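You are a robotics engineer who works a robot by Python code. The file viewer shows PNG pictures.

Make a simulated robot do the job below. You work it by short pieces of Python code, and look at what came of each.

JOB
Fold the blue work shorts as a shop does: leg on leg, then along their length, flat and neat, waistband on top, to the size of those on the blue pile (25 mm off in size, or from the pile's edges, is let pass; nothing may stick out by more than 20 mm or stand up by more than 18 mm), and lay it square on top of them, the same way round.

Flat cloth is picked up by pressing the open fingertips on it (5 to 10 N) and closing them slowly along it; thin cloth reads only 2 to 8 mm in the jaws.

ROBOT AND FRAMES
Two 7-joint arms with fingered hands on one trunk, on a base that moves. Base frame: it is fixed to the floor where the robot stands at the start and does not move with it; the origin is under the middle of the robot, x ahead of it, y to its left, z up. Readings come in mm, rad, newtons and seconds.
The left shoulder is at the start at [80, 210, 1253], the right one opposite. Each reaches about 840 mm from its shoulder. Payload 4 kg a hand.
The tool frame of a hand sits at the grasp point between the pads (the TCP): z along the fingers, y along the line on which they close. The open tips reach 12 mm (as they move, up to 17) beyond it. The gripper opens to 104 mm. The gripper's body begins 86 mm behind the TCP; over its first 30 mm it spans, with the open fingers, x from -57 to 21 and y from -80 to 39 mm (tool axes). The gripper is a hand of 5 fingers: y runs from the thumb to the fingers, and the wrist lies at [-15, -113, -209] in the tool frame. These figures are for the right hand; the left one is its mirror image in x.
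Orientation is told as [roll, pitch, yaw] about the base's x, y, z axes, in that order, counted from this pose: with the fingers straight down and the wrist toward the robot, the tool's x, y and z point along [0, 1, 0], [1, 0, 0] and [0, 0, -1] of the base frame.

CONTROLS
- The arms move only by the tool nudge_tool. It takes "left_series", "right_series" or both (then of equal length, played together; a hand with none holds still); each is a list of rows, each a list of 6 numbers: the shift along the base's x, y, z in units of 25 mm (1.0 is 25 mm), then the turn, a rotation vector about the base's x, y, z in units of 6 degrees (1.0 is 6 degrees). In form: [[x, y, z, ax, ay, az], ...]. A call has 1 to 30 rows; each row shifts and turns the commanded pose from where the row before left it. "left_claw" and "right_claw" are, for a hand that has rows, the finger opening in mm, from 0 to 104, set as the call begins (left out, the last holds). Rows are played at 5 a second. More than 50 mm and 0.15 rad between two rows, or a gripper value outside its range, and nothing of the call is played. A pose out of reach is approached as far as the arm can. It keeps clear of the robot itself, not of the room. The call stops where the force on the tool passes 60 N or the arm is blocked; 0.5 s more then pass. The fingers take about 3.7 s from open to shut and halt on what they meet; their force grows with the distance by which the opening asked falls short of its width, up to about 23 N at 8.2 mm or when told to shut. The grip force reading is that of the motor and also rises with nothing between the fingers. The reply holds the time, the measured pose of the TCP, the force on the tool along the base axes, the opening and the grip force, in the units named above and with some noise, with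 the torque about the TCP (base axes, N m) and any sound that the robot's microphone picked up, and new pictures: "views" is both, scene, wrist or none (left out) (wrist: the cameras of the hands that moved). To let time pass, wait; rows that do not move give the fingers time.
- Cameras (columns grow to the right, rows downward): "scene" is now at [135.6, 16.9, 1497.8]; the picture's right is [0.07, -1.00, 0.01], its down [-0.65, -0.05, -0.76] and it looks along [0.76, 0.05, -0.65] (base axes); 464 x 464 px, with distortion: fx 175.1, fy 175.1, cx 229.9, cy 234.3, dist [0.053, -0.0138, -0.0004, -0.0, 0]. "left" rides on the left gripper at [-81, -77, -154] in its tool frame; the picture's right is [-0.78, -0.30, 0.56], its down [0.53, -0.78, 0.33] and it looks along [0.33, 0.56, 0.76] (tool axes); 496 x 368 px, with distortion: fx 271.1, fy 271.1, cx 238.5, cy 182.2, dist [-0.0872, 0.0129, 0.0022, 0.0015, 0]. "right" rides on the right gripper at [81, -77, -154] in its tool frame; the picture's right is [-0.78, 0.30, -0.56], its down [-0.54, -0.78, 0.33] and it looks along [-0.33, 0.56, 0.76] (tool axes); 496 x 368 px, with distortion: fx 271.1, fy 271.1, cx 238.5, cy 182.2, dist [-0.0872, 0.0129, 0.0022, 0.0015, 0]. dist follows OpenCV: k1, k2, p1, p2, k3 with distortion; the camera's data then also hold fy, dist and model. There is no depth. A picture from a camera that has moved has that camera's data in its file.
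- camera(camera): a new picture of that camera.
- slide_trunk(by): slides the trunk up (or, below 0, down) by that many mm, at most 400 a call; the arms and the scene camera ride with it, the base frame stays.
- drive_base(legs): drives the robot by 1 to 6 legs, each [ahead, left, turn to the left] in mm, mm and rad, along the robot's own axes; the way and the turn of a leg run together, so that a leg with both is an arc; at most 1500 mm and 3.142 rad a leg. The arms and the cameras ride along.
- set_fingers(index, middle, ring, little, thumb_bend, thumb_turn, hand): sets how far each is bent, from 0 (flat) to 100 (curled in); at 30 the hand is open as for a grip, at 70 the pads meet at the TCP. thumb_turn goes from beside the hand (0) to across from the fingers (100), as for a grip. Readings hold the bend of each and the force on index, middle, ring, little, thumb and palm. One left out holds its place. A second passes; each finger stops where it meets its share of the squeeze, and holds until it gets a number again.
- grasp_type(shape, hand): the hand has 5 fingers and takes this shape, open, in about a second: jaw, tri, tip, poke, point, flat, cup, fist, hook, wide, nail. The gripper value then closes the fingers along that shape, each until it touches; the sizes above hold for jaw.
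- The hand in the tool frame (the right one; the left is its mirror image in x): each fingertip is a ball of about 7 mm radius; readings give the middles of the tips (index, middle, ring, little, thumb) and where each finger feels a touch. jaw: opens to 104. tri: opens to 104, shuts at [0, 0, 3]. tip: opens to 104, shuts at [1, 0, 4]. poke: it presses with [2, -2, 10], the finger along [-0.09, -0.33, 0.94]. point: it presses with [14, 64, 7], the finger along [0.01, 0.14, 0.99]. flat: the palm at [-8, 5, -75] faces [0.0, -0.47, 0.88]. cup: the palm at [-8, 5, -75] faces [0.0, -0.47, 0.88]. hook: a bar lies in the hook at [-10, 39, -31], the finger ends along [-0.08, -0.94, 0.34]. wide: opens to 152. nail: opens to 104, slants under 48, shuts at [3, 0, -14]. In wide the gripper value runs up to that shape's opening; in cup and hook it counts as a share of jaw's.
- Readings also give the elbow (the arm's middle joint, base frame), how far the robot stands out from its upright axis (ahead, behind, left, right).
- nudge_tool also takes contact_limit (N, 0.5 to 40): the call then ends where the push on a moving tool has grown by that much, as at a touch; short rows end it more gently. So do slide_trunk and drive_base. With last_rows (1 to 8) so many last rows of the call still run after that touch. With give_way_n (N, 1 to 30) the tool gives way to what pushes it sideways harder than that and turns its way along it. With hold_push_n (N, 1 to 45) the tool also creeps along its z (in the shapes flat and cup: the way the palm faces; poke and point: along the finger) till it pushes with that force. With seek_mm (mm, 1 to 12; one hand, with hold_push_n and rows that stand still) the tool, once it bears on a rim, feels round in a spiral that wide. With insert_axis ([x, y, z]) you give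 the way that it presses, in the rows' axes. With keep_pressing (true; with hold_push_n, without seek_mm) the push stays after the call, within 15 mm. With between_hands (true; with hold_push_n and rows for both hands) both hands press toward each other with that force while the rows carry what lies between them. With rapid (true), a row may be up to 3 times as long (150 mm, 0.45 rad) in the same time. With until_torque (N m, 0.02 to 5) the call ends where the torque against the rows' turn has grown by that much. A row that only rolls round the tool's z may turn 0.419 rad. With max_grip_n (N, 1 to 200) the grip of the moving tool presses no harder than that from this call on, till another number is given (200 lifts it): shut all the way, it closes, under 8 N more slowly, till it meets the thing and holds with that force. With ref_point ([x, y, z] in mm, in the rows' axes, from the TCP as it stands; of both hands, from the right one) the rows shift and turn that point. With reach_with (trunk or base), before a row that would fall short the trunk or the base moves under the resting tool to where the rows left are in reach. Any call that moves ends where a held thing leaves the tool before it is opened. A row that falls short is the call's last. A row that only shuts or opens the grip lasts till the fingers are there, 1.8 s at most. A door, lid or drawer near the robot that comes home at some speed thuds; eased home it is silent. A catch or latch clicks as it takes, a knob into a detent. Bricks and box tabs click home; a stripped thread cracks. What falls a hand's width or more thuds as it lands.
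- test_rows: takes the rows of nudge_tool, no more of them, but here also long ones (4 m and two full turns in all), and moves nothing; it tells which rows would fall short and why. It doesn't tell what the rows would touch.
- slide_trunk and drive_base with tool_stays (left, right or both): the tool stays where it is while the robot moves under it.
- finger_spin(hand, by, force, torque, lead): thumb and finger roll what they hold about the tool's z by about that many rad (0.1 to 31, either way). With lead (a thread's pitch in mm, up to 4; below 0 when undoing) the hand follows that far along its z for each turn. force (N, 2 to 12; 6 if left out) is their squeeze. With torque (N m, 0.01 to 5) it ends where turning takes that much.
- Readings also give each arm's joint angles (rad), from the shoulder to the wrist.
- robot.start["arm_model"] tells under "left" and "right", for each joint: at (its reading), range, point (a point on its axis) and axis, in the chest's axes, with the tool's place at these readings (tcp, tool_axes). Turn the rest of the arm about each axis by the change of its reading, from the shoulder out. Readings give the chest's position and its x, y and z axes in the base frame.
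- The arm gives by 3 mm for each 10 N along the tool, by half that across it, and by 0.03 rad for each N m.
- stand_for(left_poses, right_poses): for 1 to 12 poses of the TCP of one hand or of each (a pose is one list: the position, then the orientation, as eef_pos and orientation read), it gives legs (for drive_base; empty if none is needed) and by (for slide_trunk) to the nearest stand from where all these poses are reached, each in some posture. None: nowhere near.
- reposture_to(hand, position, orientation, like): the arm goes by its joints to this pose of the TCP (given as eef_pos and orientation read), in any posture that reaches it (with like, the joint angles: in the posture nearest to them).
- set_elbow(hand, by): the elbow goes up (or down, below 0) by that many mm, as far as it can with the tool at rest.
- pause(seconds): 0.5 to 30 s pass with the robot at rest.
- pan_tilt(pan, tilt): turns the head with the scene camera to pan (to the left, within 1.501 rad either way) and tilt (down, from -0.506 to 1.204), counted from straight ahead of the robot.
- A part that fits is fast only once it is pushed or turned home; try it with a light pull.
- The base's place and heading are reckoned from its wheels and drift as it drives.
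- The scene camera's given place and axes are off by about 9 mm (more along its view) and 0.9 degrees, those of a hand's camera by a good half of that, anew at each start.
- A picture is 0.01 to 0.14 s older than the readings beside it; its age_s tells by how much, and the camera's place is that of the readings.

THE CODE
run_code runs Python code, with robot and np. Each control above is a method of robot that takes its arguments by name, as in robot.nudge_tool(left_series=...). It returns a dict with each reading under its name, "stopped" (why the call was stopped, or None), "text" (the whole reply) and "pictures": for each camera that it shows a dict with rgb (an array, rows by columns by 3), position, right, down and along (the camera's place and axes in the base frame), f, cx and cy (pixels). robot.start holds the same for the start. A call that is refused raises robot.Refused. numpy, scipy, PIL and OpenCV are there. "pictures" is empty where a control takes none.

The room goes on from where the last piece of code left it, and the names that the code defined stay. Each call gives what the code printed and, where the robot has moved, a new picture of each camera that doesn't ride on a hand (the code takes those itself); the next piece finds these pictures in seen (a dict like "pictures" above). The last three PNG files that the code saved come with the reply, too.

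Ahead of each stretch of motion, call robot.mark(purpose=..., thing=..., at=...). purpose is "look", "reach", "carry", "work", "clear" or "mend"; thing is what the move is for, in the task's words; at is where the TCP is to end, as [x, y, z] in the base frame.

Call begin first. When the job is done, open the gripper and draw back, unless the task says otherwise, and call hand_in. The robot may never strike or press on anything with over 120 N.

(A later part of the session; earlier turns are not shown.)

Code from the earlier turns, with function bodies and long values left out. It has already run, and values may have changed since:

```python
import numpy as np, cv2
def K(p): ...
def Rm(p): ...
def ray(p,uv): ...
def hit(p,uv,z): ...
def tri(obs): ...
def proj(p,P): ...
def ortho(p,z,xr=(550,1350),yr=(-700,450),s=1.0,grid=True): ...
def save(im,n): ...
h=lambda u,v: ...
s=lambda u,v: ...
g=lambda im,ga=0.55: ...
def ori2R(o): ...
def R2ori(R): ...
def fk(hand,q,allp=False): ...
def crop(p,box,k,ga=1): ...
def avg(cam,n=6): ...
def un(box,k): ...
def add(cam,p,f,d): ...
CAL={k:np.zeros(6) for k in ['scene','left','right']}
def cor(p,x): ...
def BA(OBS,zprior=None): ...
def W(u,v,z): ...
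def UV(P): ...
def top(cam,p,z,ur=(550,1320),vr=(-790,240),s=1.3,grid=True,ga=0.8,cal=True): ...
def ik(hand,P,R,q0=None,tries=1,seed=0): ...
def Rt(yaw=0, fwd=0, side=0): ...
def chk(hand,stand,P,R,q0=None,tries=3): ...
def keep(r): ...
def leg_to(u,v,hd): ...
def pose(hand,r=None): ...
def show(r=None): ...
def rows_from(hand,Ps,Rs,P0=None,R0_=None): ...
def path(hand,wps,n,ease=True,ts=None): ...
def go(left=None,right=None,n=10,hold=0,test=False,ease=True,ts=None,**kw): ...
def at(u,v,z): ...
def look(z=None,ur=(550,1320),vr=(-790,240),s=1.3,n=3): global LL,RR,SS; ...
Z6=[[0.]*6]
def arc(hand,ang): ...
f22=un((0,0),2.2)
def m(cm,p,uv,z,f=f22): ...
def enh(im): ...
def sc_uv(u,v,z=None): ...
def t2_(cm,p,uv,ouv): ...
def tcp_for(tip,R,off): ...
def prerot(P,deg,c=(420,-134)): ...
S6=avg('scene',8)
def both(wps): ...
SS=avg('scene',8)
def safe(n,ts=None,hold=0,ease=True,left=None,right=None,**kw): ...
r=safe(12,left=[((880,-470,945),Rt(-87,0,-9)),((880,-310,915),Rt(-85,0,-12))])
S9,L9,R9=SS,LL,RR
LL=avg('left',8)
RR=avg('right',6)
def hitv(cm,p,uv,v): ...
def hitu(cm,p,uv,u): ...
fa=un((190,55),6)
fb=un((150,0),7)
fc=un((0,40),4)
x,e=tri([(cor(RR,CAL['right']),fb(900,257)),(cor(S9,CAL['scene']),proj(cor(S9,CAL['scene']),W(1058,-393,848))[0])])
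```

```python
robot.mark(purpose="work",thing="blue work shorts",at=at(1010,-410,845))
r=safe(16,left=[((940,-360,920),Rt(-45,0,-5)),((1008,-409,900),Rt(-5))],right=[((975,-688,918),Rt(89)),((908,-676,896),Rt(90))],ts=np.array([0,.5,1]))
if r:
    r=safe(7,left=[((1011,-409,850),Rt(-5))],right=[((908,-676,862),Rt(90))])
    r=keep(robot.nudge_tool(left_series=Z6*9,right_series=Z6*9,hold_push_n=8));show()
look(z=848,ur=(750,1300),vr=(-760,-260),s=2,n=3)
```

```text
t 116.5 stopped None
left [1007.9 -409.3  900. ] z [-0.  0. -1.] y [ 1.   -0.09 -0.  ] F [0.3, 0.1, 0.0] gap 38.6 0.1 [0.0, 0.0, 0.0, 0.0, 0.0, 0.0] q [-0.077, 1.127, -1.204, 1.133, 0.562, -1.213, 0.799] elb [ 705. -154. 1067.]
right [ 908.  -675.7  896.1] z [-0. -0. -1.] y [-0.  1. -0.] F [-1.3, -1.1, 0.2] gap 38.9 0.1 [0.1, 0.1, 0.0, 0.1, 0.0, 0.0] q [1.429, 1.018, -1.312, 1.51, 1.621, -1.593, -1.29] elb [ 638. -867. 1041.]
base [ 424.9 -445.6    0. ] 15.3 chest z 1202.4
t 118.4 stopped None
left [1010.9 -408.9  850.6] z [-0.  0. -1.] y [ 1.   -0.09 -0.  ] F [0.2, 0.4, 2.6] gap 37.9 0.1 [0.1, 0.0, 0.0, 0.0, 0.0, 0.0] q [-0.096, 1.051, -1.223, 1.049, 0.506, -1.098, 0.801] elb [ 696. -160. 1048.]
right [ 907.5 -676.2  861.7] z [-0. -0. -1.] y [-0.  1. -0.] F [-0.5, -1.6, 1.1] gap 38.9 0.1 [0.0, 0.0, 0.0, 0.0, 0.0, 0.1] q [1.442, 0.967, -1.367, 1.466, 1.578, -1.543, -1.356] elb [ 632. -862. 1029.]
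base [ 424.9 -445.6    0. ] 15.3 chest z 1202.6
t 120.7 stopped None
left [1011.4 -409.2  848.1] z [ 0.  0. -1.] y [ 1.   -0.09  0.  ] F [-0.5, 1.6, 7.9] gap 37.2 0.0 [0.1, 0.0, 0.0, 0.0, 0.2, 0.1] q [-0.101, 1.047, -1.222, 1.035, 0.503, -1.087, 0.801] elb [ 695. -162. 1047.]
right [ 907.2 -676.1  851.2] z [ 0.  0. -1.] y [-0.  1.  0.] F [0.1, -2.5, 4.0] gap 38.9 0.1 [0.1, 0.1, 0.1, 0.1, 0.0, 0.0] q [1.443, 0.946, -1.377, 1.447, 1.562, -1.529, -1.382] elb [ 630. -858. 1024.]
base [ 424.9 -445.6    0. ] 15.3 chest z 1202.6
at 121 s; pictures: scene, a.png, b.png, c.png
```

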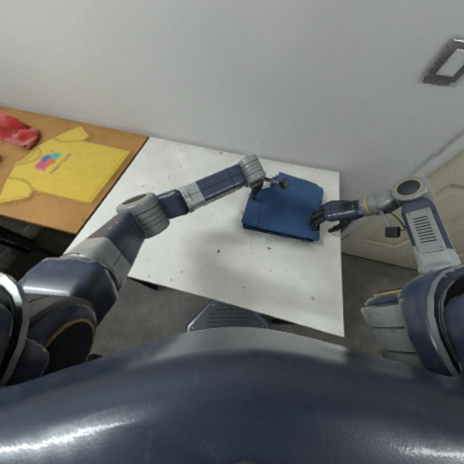

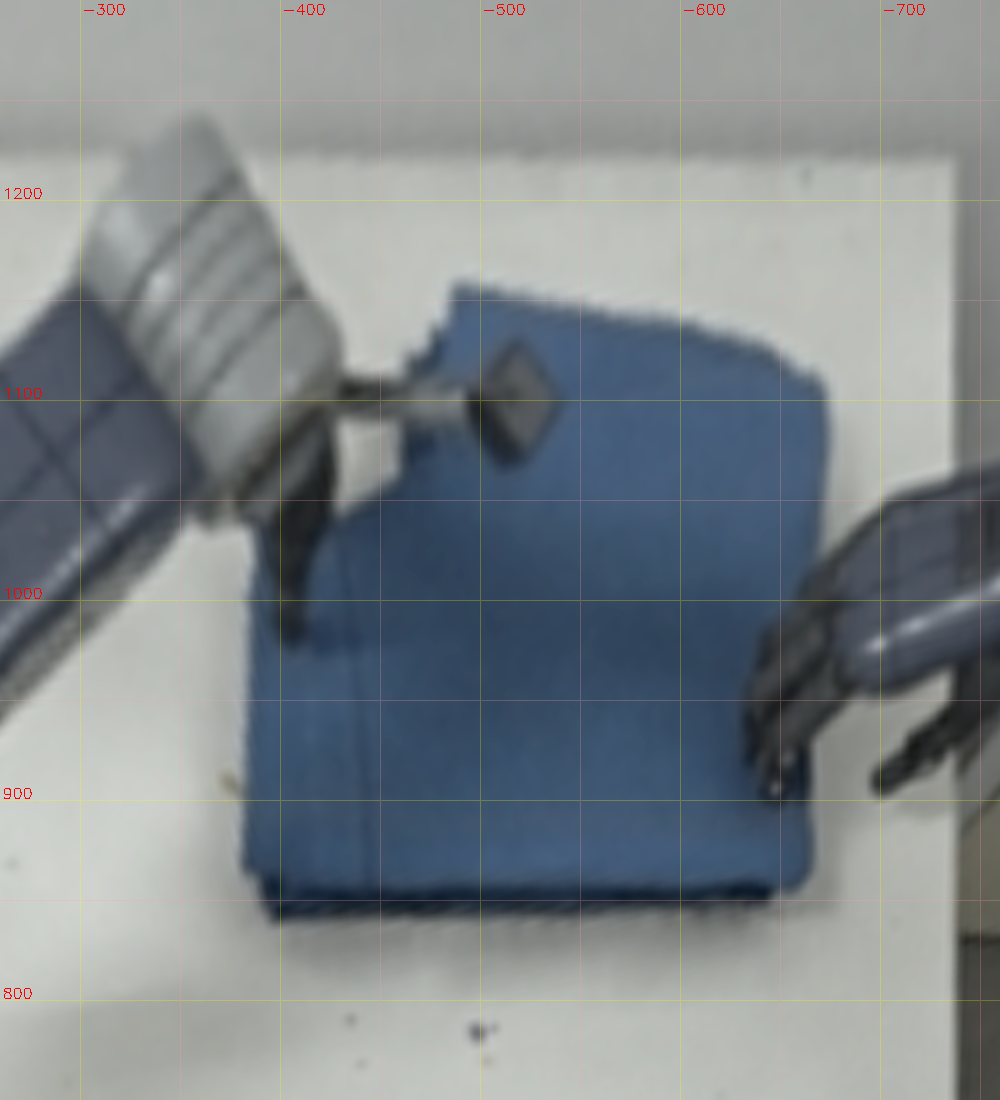

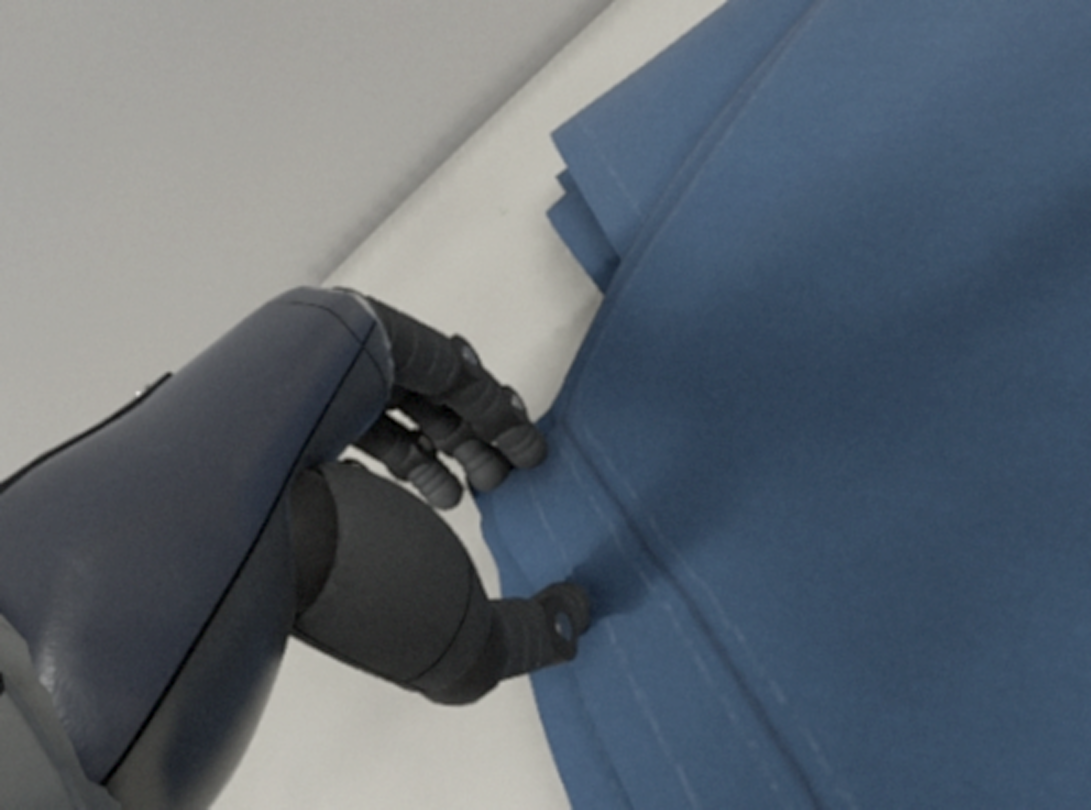

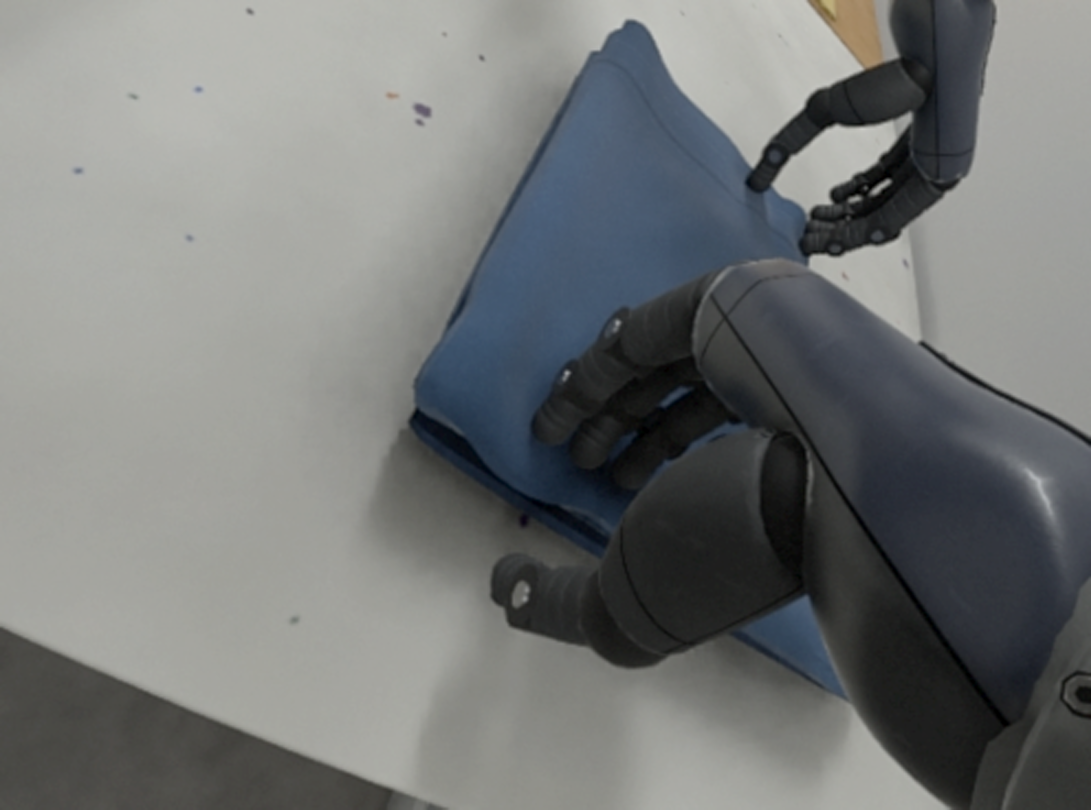

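```python
r=keep(robot.nudge_tool(left_series=Z6*7,right_series=Z6*7,hold_push_n=10));show()
r=safe(7,left=[((1011,-409,875),Rt(-5)),((990,-409,900),None)],right=[((907,-676,880),Rt(90)),((915,-690,905),None)],ts=np.array([0,.5,1]))
look(z=848,ur=(750,1300),vr=(-760,-260),s=2,n=3)
```

```text
t 122.6 stopped None
left [1011.5 -409.3  847.8] z [ 0. -0. -1.] y [ 1.   -0.09  0.  ] F [-0.8, 2.0, 11.5] gap 37.7 0.0 [0.0, 0.0, 0.1, 0.0, 0.0, 0.0] q [-0.103, 1.045, -1.22, 1.03, 0.503, -1.082, 0.798] elb [ 695. -162. 1047.]
right [ 907.2 -676.2  848.9] z [ 0.01  0.01 -1.  ] y [-0.  1.  0.] F [-1.1, -2.3, 10.8] gap 37.4 0.0 [0.1, 0.0, 0.0, 0.0, 0.0, 0.0] q [1.445, 0.939, -1.379, 1.442, 1.559, -1.524, -1.393] elb [ 630. -857. 1023.]
base [ 424.9 -445.6    0. ] 15.3 chest z 1202.8
t 124.6 stopped None
left [ 989.1 -408.4  894.8] z [-0.  0. -1.] y [ 1.   -0.09 -0.  ] F [0.1, 0.6, -0.1] gap 37.4 0.0 [0.0, 0.0, 0.0, 0.1, 0.0, 0.0] q [-0.047, 1.07, -1.192, 1.222, 0.508, -1.253, 0.817] elb [ 695. -148. 1052.]
right [ 915.6 -690.5  901.2] z [-0.01 -0.   -1.  ] y [ 0.01  1.   -0.  ] F [-0.2, -1.2, -0.1] gap 37.9 0.1 [0.0, 0.0, 0.0, 0.1, 0.1, 0.0] q [1.414, 1.038, -1.278, 1.456, 1.628, -1.623, -1.314] elb [ 643. -868. 1045.]
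base [ 424.9 -445.6    0. ] 15.3 chest z 1202.6
at 125 s; pictures: scene, a.png, b.png, c.png
```

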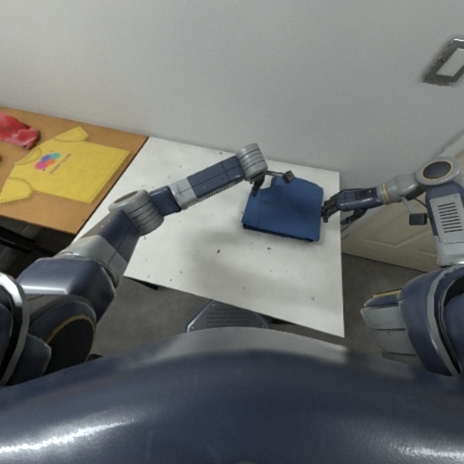

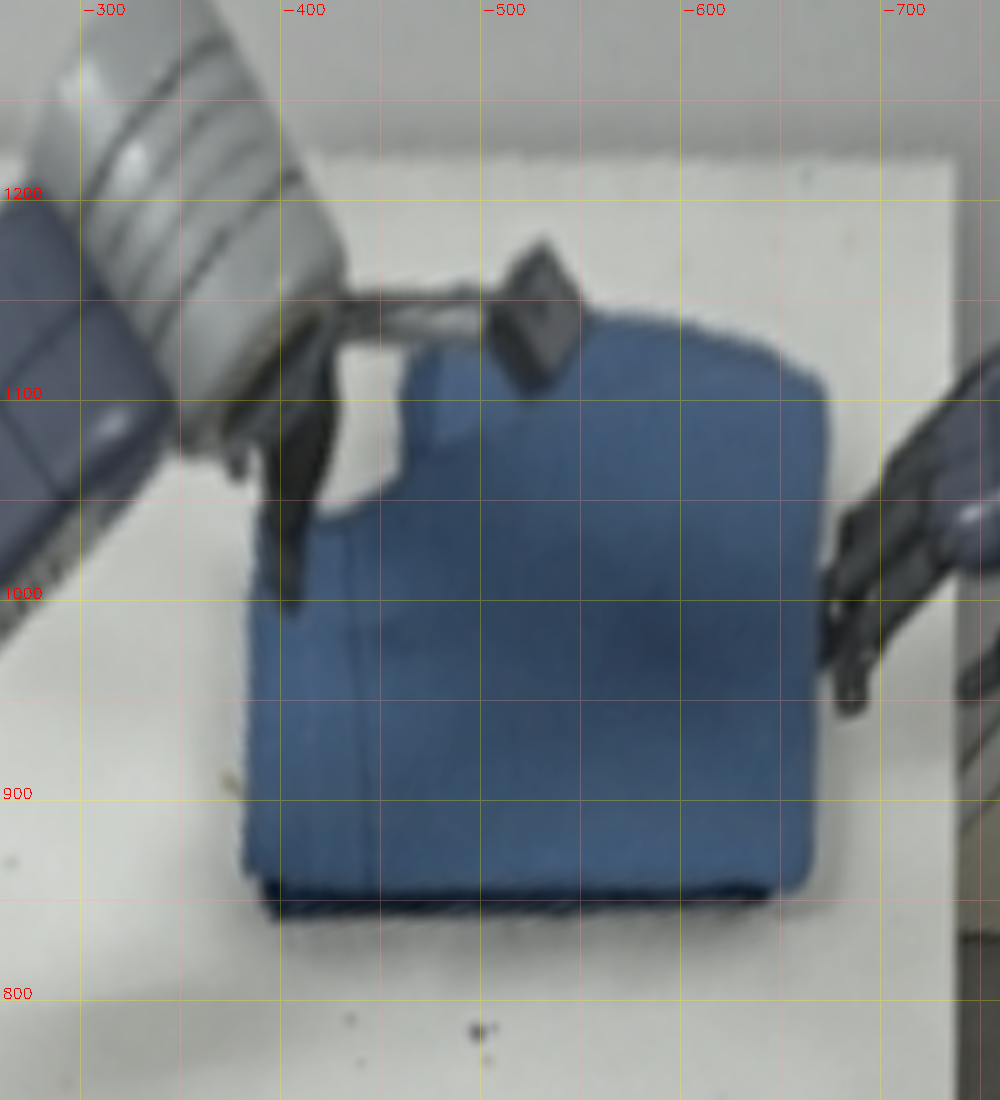

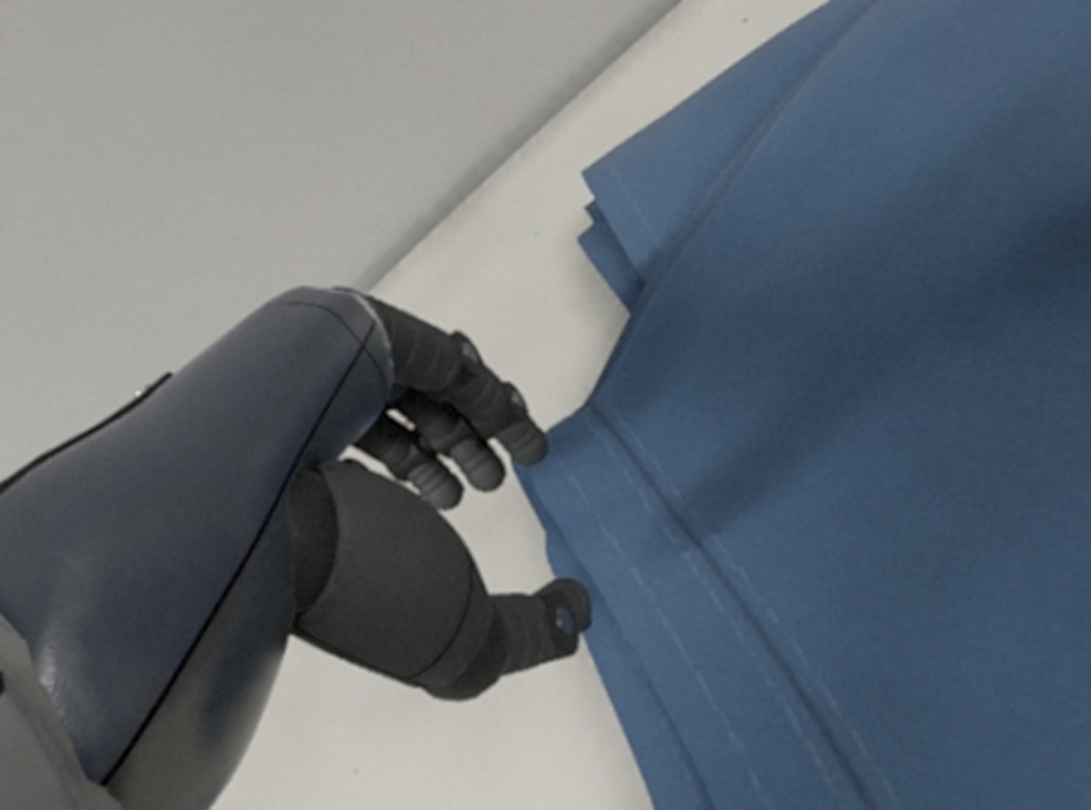

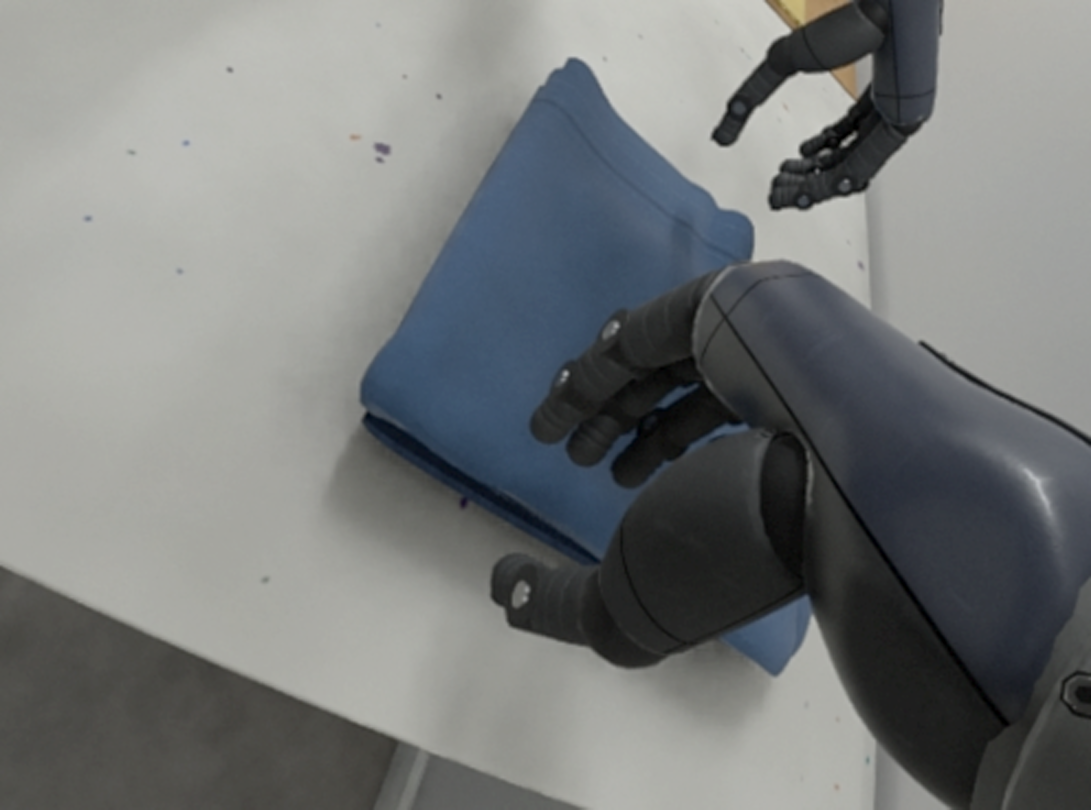

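```python
RR=avg('right',6);LL=avg('left',4)
save(enh(crop(RR,(225,15,365,135),8)),'a.png');save(enh(crop(RR,(150,130,380,320),5)),'b.png');save(enh(crop(LL,(215,60,400,330),4)),'c.png')
```

```text
at 125 s; pictures: a.png, b.png, c.png
```

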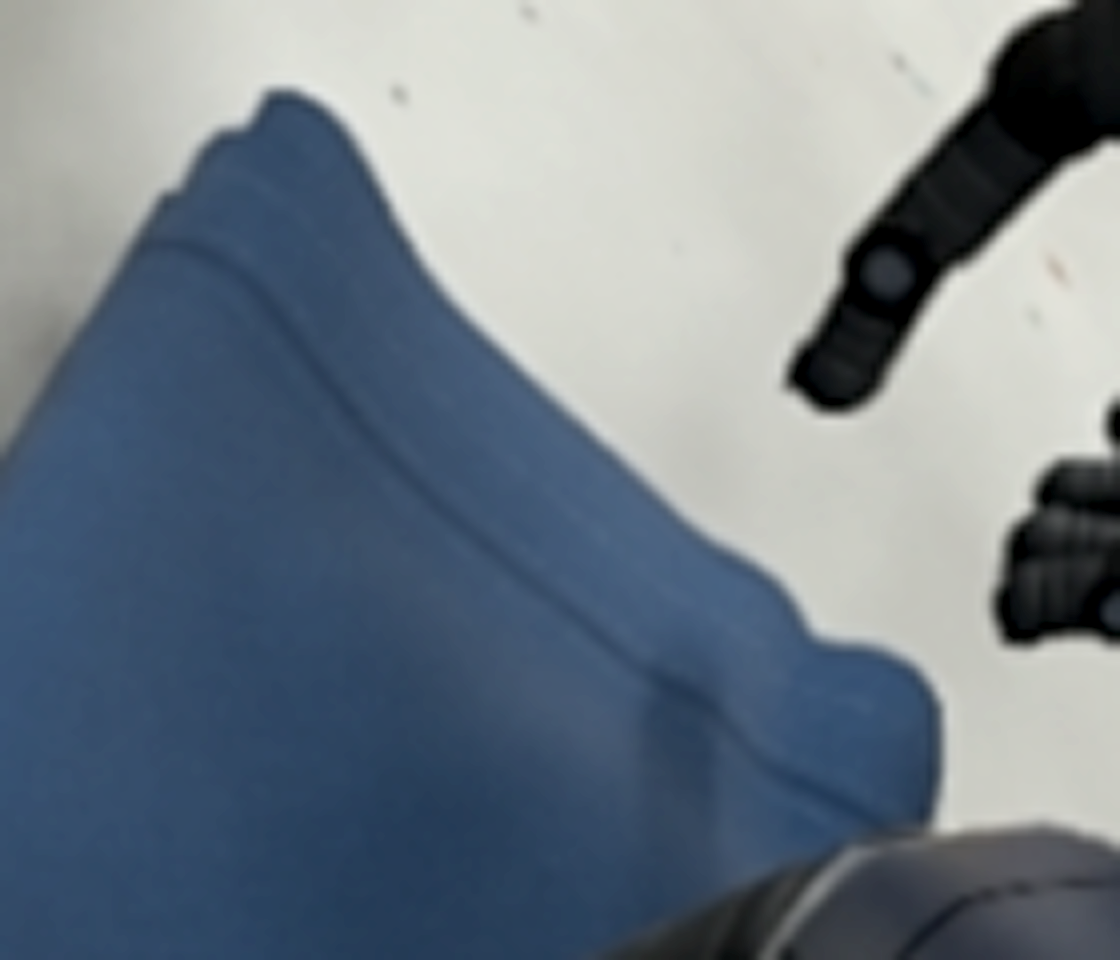

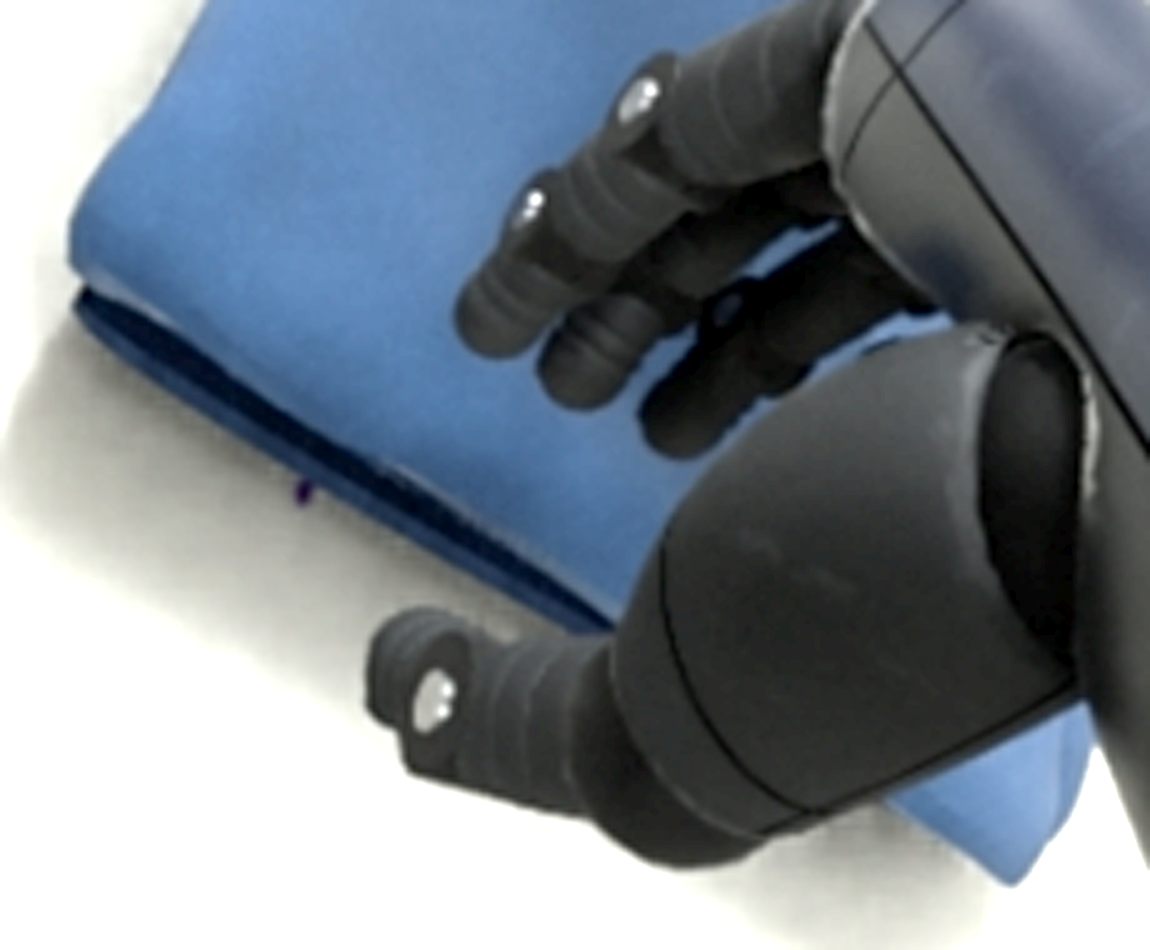

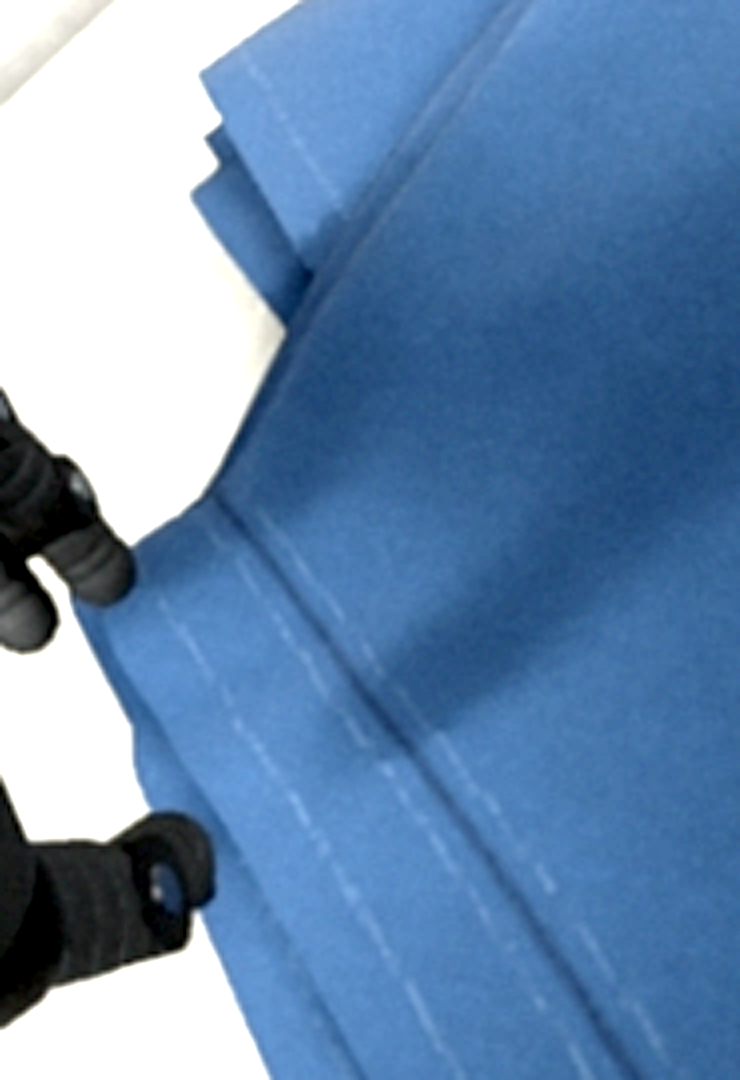

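```python
fa=un((225,15),8)
print('edge',[hitv('right',RR,fa(*q),v) for q,v in [((290,92),-403),((290,92),-383),((500,350),-385),((770,580),-388),((815,640),-394),((880,650),-394),((925,680),-394),((940,740),-394)]])
print('stitch',[hitv('right',RR,fa(*q),v) for q,v in [((190,245),-444),((240,280),-443),((420,490),-440),((690,690),-435),((780,770),-434),((870,820),-433)]])
```

```text
edge [array([ 862.4, -403. ,  863.8]), array([ 863.8, -383. ,  853.4]), array([ 923.5, -385. ,  844.1]), array([ 993. , -388. ,  848.1]), array([1006.4, -394. ,  848.5]), array([1016.3, -394. ,  856.2]), array([1027.3, -394. ,  858.1]), array([1040.4, -394. ,  851. ])]
stitch [array([ 862.2, -444. ,  854.7]), array([ 872. , -443. ,  855.1]), array([ 918.6, -440. ,  845.2]), array([ 981.2, -435. ,  847.4]), array([1005.5, -434. ,  846.8]), array([1025.4, -433. ,  851. ])]
at 125 s; pictures: none, as the robot has not moved
```

```python
robot.mark(purpose="work",thing="blue work shorts",at=at(996,-410,848))
r=safe(8,left=[((995,-410,875),Rt(-5)),((996,-410,851),None)],right=[((876,-672,880),Rt(90)),((874,-671,854),None)],ts=np.array([0,.6,1]))
r=keep(robot.nudge_tool(left_series=Z6*9,right_series=Z6*9,hold_push_n=10));show()
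robot.mark(purpose="work",thing="blue work shorts",at=at(848,-420,848))
r=safe(14,left=[((992,-410,880),Rt(-5)),((920,-414,895),Rt(-3)),((850,-419,882),Rt(0)),((848,-420,852),None)],
       right=[((875,-672,882),Rt(90)),((900,-690,905),None),((930,-705,915),Rt(88,0,4)),((945,-712,918),Rt(86,0,8))],ts=np.array([0,.2,.48,.77,1]))
if r:
    r=keep(robot.nudge_tool(left_series=Z6*9,hold_push_n=10));show()
    r=safe(10,left=[((848,-418,885),Rt(0)),((850,-340,905),Rt(-35,0,-6))],ts=np.array([0,.3,1]))
look(z=848,ur=(750,1300),vr=(-760,-260),s=2,n=6)
```

```text
t 126.6 stopped None
left [ 995.7 -410.3  851.1] z [-0.  0. -1.] y [ 1.   -0.09 -0.  ] F [0.3, 0.0, 1.9] gap 37.7 0.0 [0.1, 0.1, 0.0, 0.0, 0.0, 0.0] q [-0.068, 1.025, -1.237, 1.122, 0.478, -1.134, 0.833] elb [ 690. -155. 1042.]
right [ 873.8 -670.1  854.8] z [ 0. -0. -1.] y [ 0.  1. -0.] F [-0.1, -1.4, 3.2] gap 37.9 0.0 [0.0, 0.0, 0.0, 0.0, 0.2, 0.1] q [1.564, 0.895, -1.422, 1.6, 1.52, -1.555, -1.333] elb [ 599. -857. 1013.]
base [ 424.9 -445.6    0. ] 15.3 chest z 1202.9
t 128.9 stopped None
left [ 997.6 -410.6  847.9] z [ 0.01 -0.   -1.  ] y [ 1.   -0.09  0.01] F [0.3, 0.3, 10.0] gap 33.8 3.2 [0.0, 0.0, 0.0, 0.1, 0.0, 0.0] q [-0.072, 1.018, -1.236, 1.11, 0.466, -1.112, 0.834] elb [ 690. -156. 1040.]
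right [ 873.5 -670.   850.6] z [ 0.  0. -1.] y [0. 1. 0.] F [-1.9, -1.6, 9.3] gap 38.9 0.0 [0.0, 0.1, 0.0, 0.0, 0.0, 0.0] q [1.564, 0.887, -1.424, 1.585, 1.518, -1.55, -1.349] elb [ 599. -855. 1011.]
base [ 424.9 -445.6    0. ] 15.3 chest z 1202.9
t 132.3 stopped None
left [ 847.3 -419.6  848.8] z [-0.01 -0.   -1.  ] y [ 1.    0.   -0.01] F [-0.1, 1.8, 5.2] gap 38.4 0.0 [0.0, 0.0, 0.0, 0.0, 0.0, 0.0] q [0.108, 0.798, -1.433, 1.688, 0.215, -1.492, 1.155] elb [ 637. -126.  992.]
right [ 945.6 -712.7  914.1] z [ 0.    0.13 -0.99] y [0.07 0.99 0.13] F [-1.5, -1.7, 0.2] gap 39.1 0.1 [0.1, 0.1, 0.1, 0.0, 0.0, 0.0] q [1.37, 1.061, -1.187, 1.246, 1.738, -1.642, -1.415] elb [ 655. -867. 1050.]
base [ 424.9 -445.6    0. ] 15.3 chest z 1203.3
t 134.2 stopped None
left [ 846.8 -419.5  848.3] z [-0. -0. -1.] y [ 1. -0. -0.] F [-2.5, 1.0, 11.4] gap 37.7 0.1 [0.0, 0.0, 0.0, 0.0, 0.1, 0.1] q [0.112, 0.791, -1.436, 1.691, 0.204, -1.487, 1.157] elb [ 635. -126.  991.]
right [ 945.1 -712.7  914.5] z [-0.    0.13 -0.99] y [0.07 0.99 0.13] F [-0.9, -1.2, 0.3] gap 39.1 0.1 [0.0, 0.0, 0.0, 0.0, 0.0, 0.0] q [1.368, 1.063, -1.189, 1.244, 1.738, -1.644, -1.415] elb [ 656. -867. 1051.]
base [ 424.9 -445.6    0. ] 15.3 chest z 1203.3
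t 136.6 stopped None
left [ 850.3 -339.7  900.4] z [-0.   -0.09 -1.  ] y [ 0.82 -0.57  0.05] F [0.6, 0.3, 0.9] gap 37.0 0.1 [0.0, 0.0, 0.0, 0.0, 0.0, 0.0] q [0.642, 0.915, -1.457, 1.829, 0.876, -1.117, 0.225] elb [ 575.  -24. 1018.]
right [ 945.6 -712.7  914.2] z [-0.    0.13 -0.99] y [0.07 0.99 0.13] F [-0.1, -0.1, 1.6] gap 39.1 0.2 [0.0, 0.0, 0.1, 0.0, 0.0, 0.0] q [1.368, 1.063, -1.189, 1.246, 1.738, -1.644, -1.415] elb [ 656. -867. 1051.]
base [ 424.9 -445.6    0. ] 15.3 chest z 1203.3
at 137 s; pictures: scene, a.png, b.png, c.png
```

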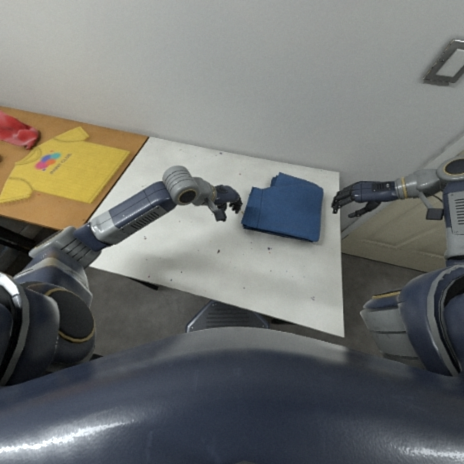

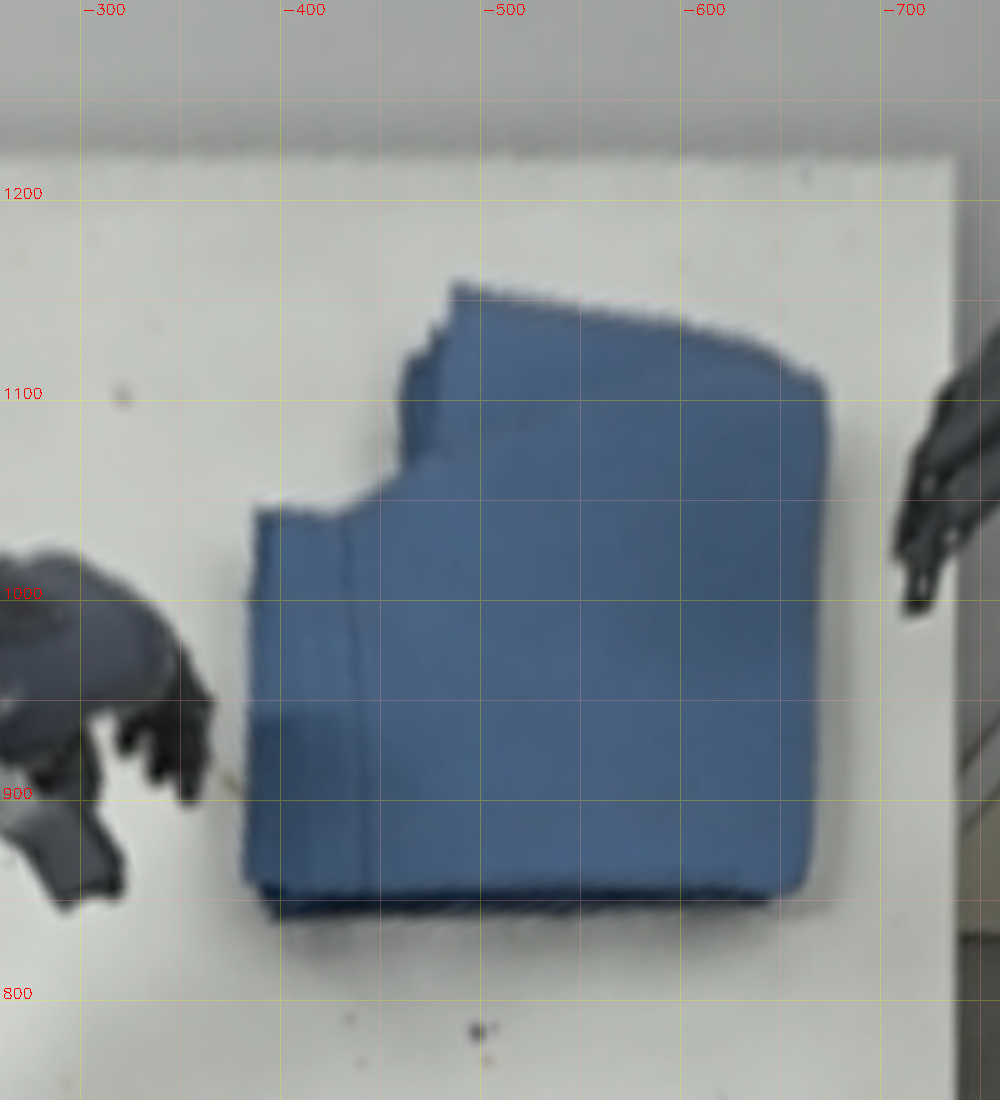

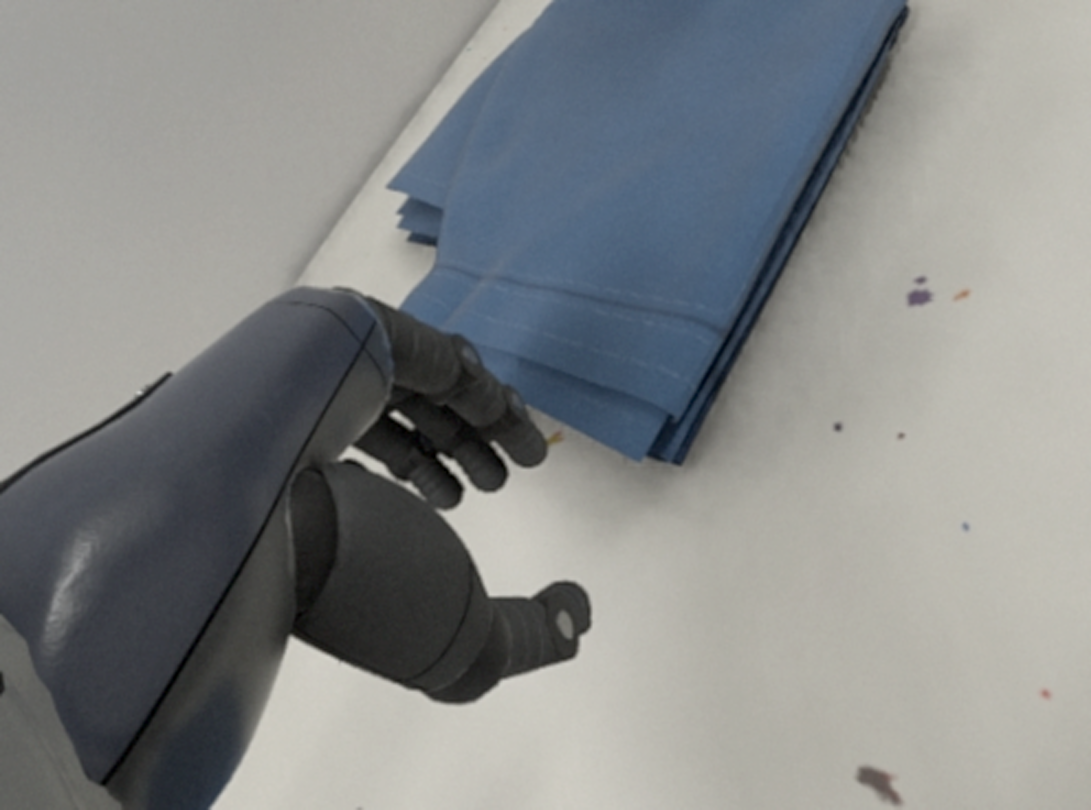

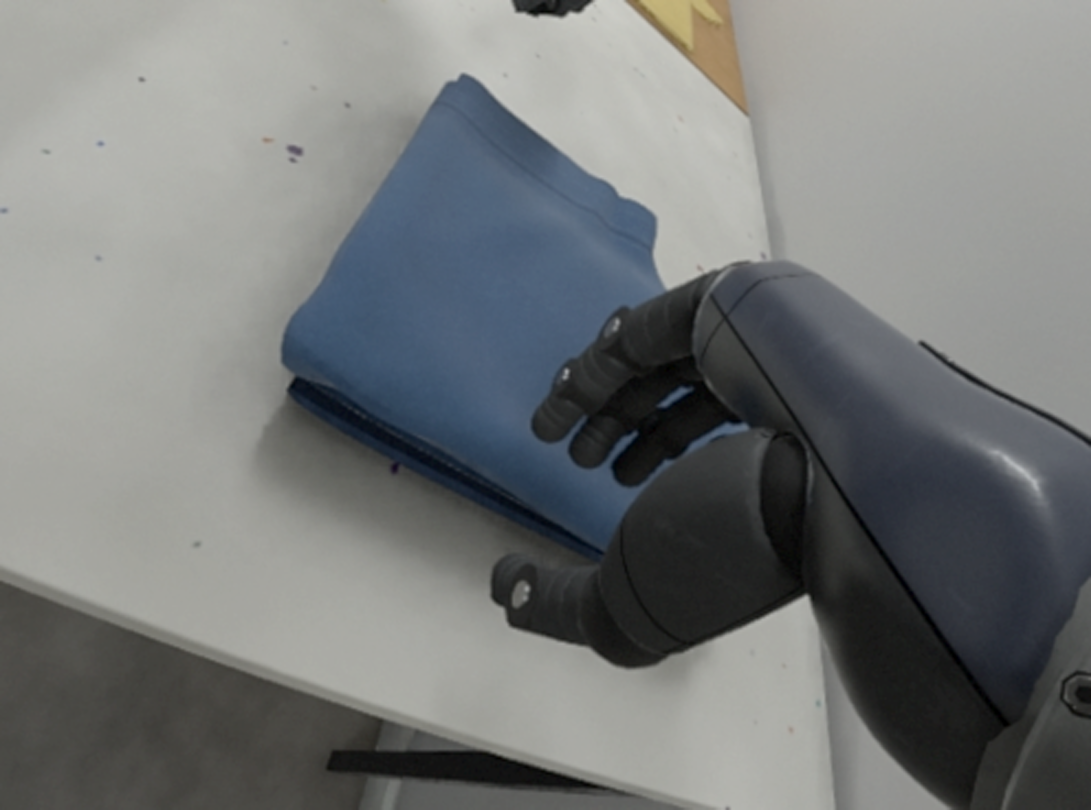

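```python
SS=avg('scene',8);LL=avg('left',5);RR=avg('right',5)
def t3_(obs,ouv,z=848):
    x,e=tri([(cor(p,CAL[cm]),f22(*uv)) for cm,p,uv in obs]+[(cor(SS,CAL['scene']),proj(cor(SS,CAL['scene']),W(*ouv,z))[0])]);return UV(x).round(1),np.round(e,1)
print('hem corner',t3_([('left',LL,(386,187))],(1158,-486)))
print('waist near corner',t3_([('left',LL,(642,461))],(858,-382)))
print('waist far corner',t3_([('right',RR,(656,218))],(1046,-388)))
print('stitch near',UV(tri([(cor(LL,CAL['left']),f22(724,331)),(cor(RR,CAL['right']),f22(441,102))])[0]).round(1))
print('stitch far',UV(tri([(cor(LL,CAL['left']),f22(436,264)),(cor(RR,CAL['right']),f22(652,250))])[0]).round(1))
print('waist edge from right',[hitv('right',RR,f22(*q),v) for q,v in [((465,74),-383),((465,74),-403),((540,135),-385),((610,184),-387),((645,207),-390)]])
print('fold from right (z=843)',[m('right',RR,q,843) for q in [(284,362),(330,388),(420,440),(520,503),(598,548)]])
def outline(p,z):
    im=top('scene',p,z,(800,1250),(-730,-365),2,grid=False,ga=1).astype(int)
    mk=((im[...,2]-im[...,0])>22).astype(np.uint8)
    c_=max(cv2.findContours(mk,cv2.RETR_EXTERNAL,cv2.CHAIN_APPROX_NONE)[0],key=len)[:,0]
    return np.c_[1250-c_[:,1]/2,-365-c_[:,0]/2]
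o=outline(SS,844);print('pack u',o[:,0].min(),o[:,0].max(),'v',o[:,1].max(),o[:,1].min(),cv2.minAreaRect(o.astype(np.float32)))
o6=outline(S6,830);print('pile u',o6[:,0].min(),o6[:,0].max(),'v',o6[:,1].max(),o6[:,1].min())
save(enh(crop(RR,(115,20,320,265),5)),'a.png');save(enh(crop(LL,(160,0,425,225),5)),'b.png')
save(np.hstack([top('scene',S6,830,(800,1250),(-730,-340),1.7),top('scene',SS,844,(800,1250),(-730,-340),1.7)]),'c.png')
```

```text
hem corner (array([1163.4, -486.7,  843.1]), array([0.2, 0.2]))
waist near corner (array([ 856.2, -381.9,  849.2]), array([1., 1.]))
waist far corner (array([1042. , -388.2,  851.3]), array([0.7, 0.7]))
stitch near [ 856.  -444.3  848.5]
stitch far [1038.8 -434.   851.7]
waist edge from right [array([ 862.2, -383. ,  844.2]), array([ 862.1, -403. ,  854.2]), array([ 930.4, -385. ,  843.3]), array([ 995.1, -387. ,  848.3]), array([1027.6, -390. ,  853.1])]
fold from right (z=843) [array([ 859.4, -666.2,  843. ]), array([ 880.1, -666.8,  843. ]), array([ 923.9, -668.6,  843. ]), array([ 978.8, -673.5,  843. ]), array([1026.7, -676. ,  843. ])]
pack u 848.5 1160.0 v -381.5 -675.0 ((1001.370849609375, -528.0115966796875), (287.926513671875, 314.7440490722656), 87.90657043457031)
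pile u 800.5 1154.0 v -379.0 -680.0
at 137 s; pictures: a.png, b.png, c.png
```

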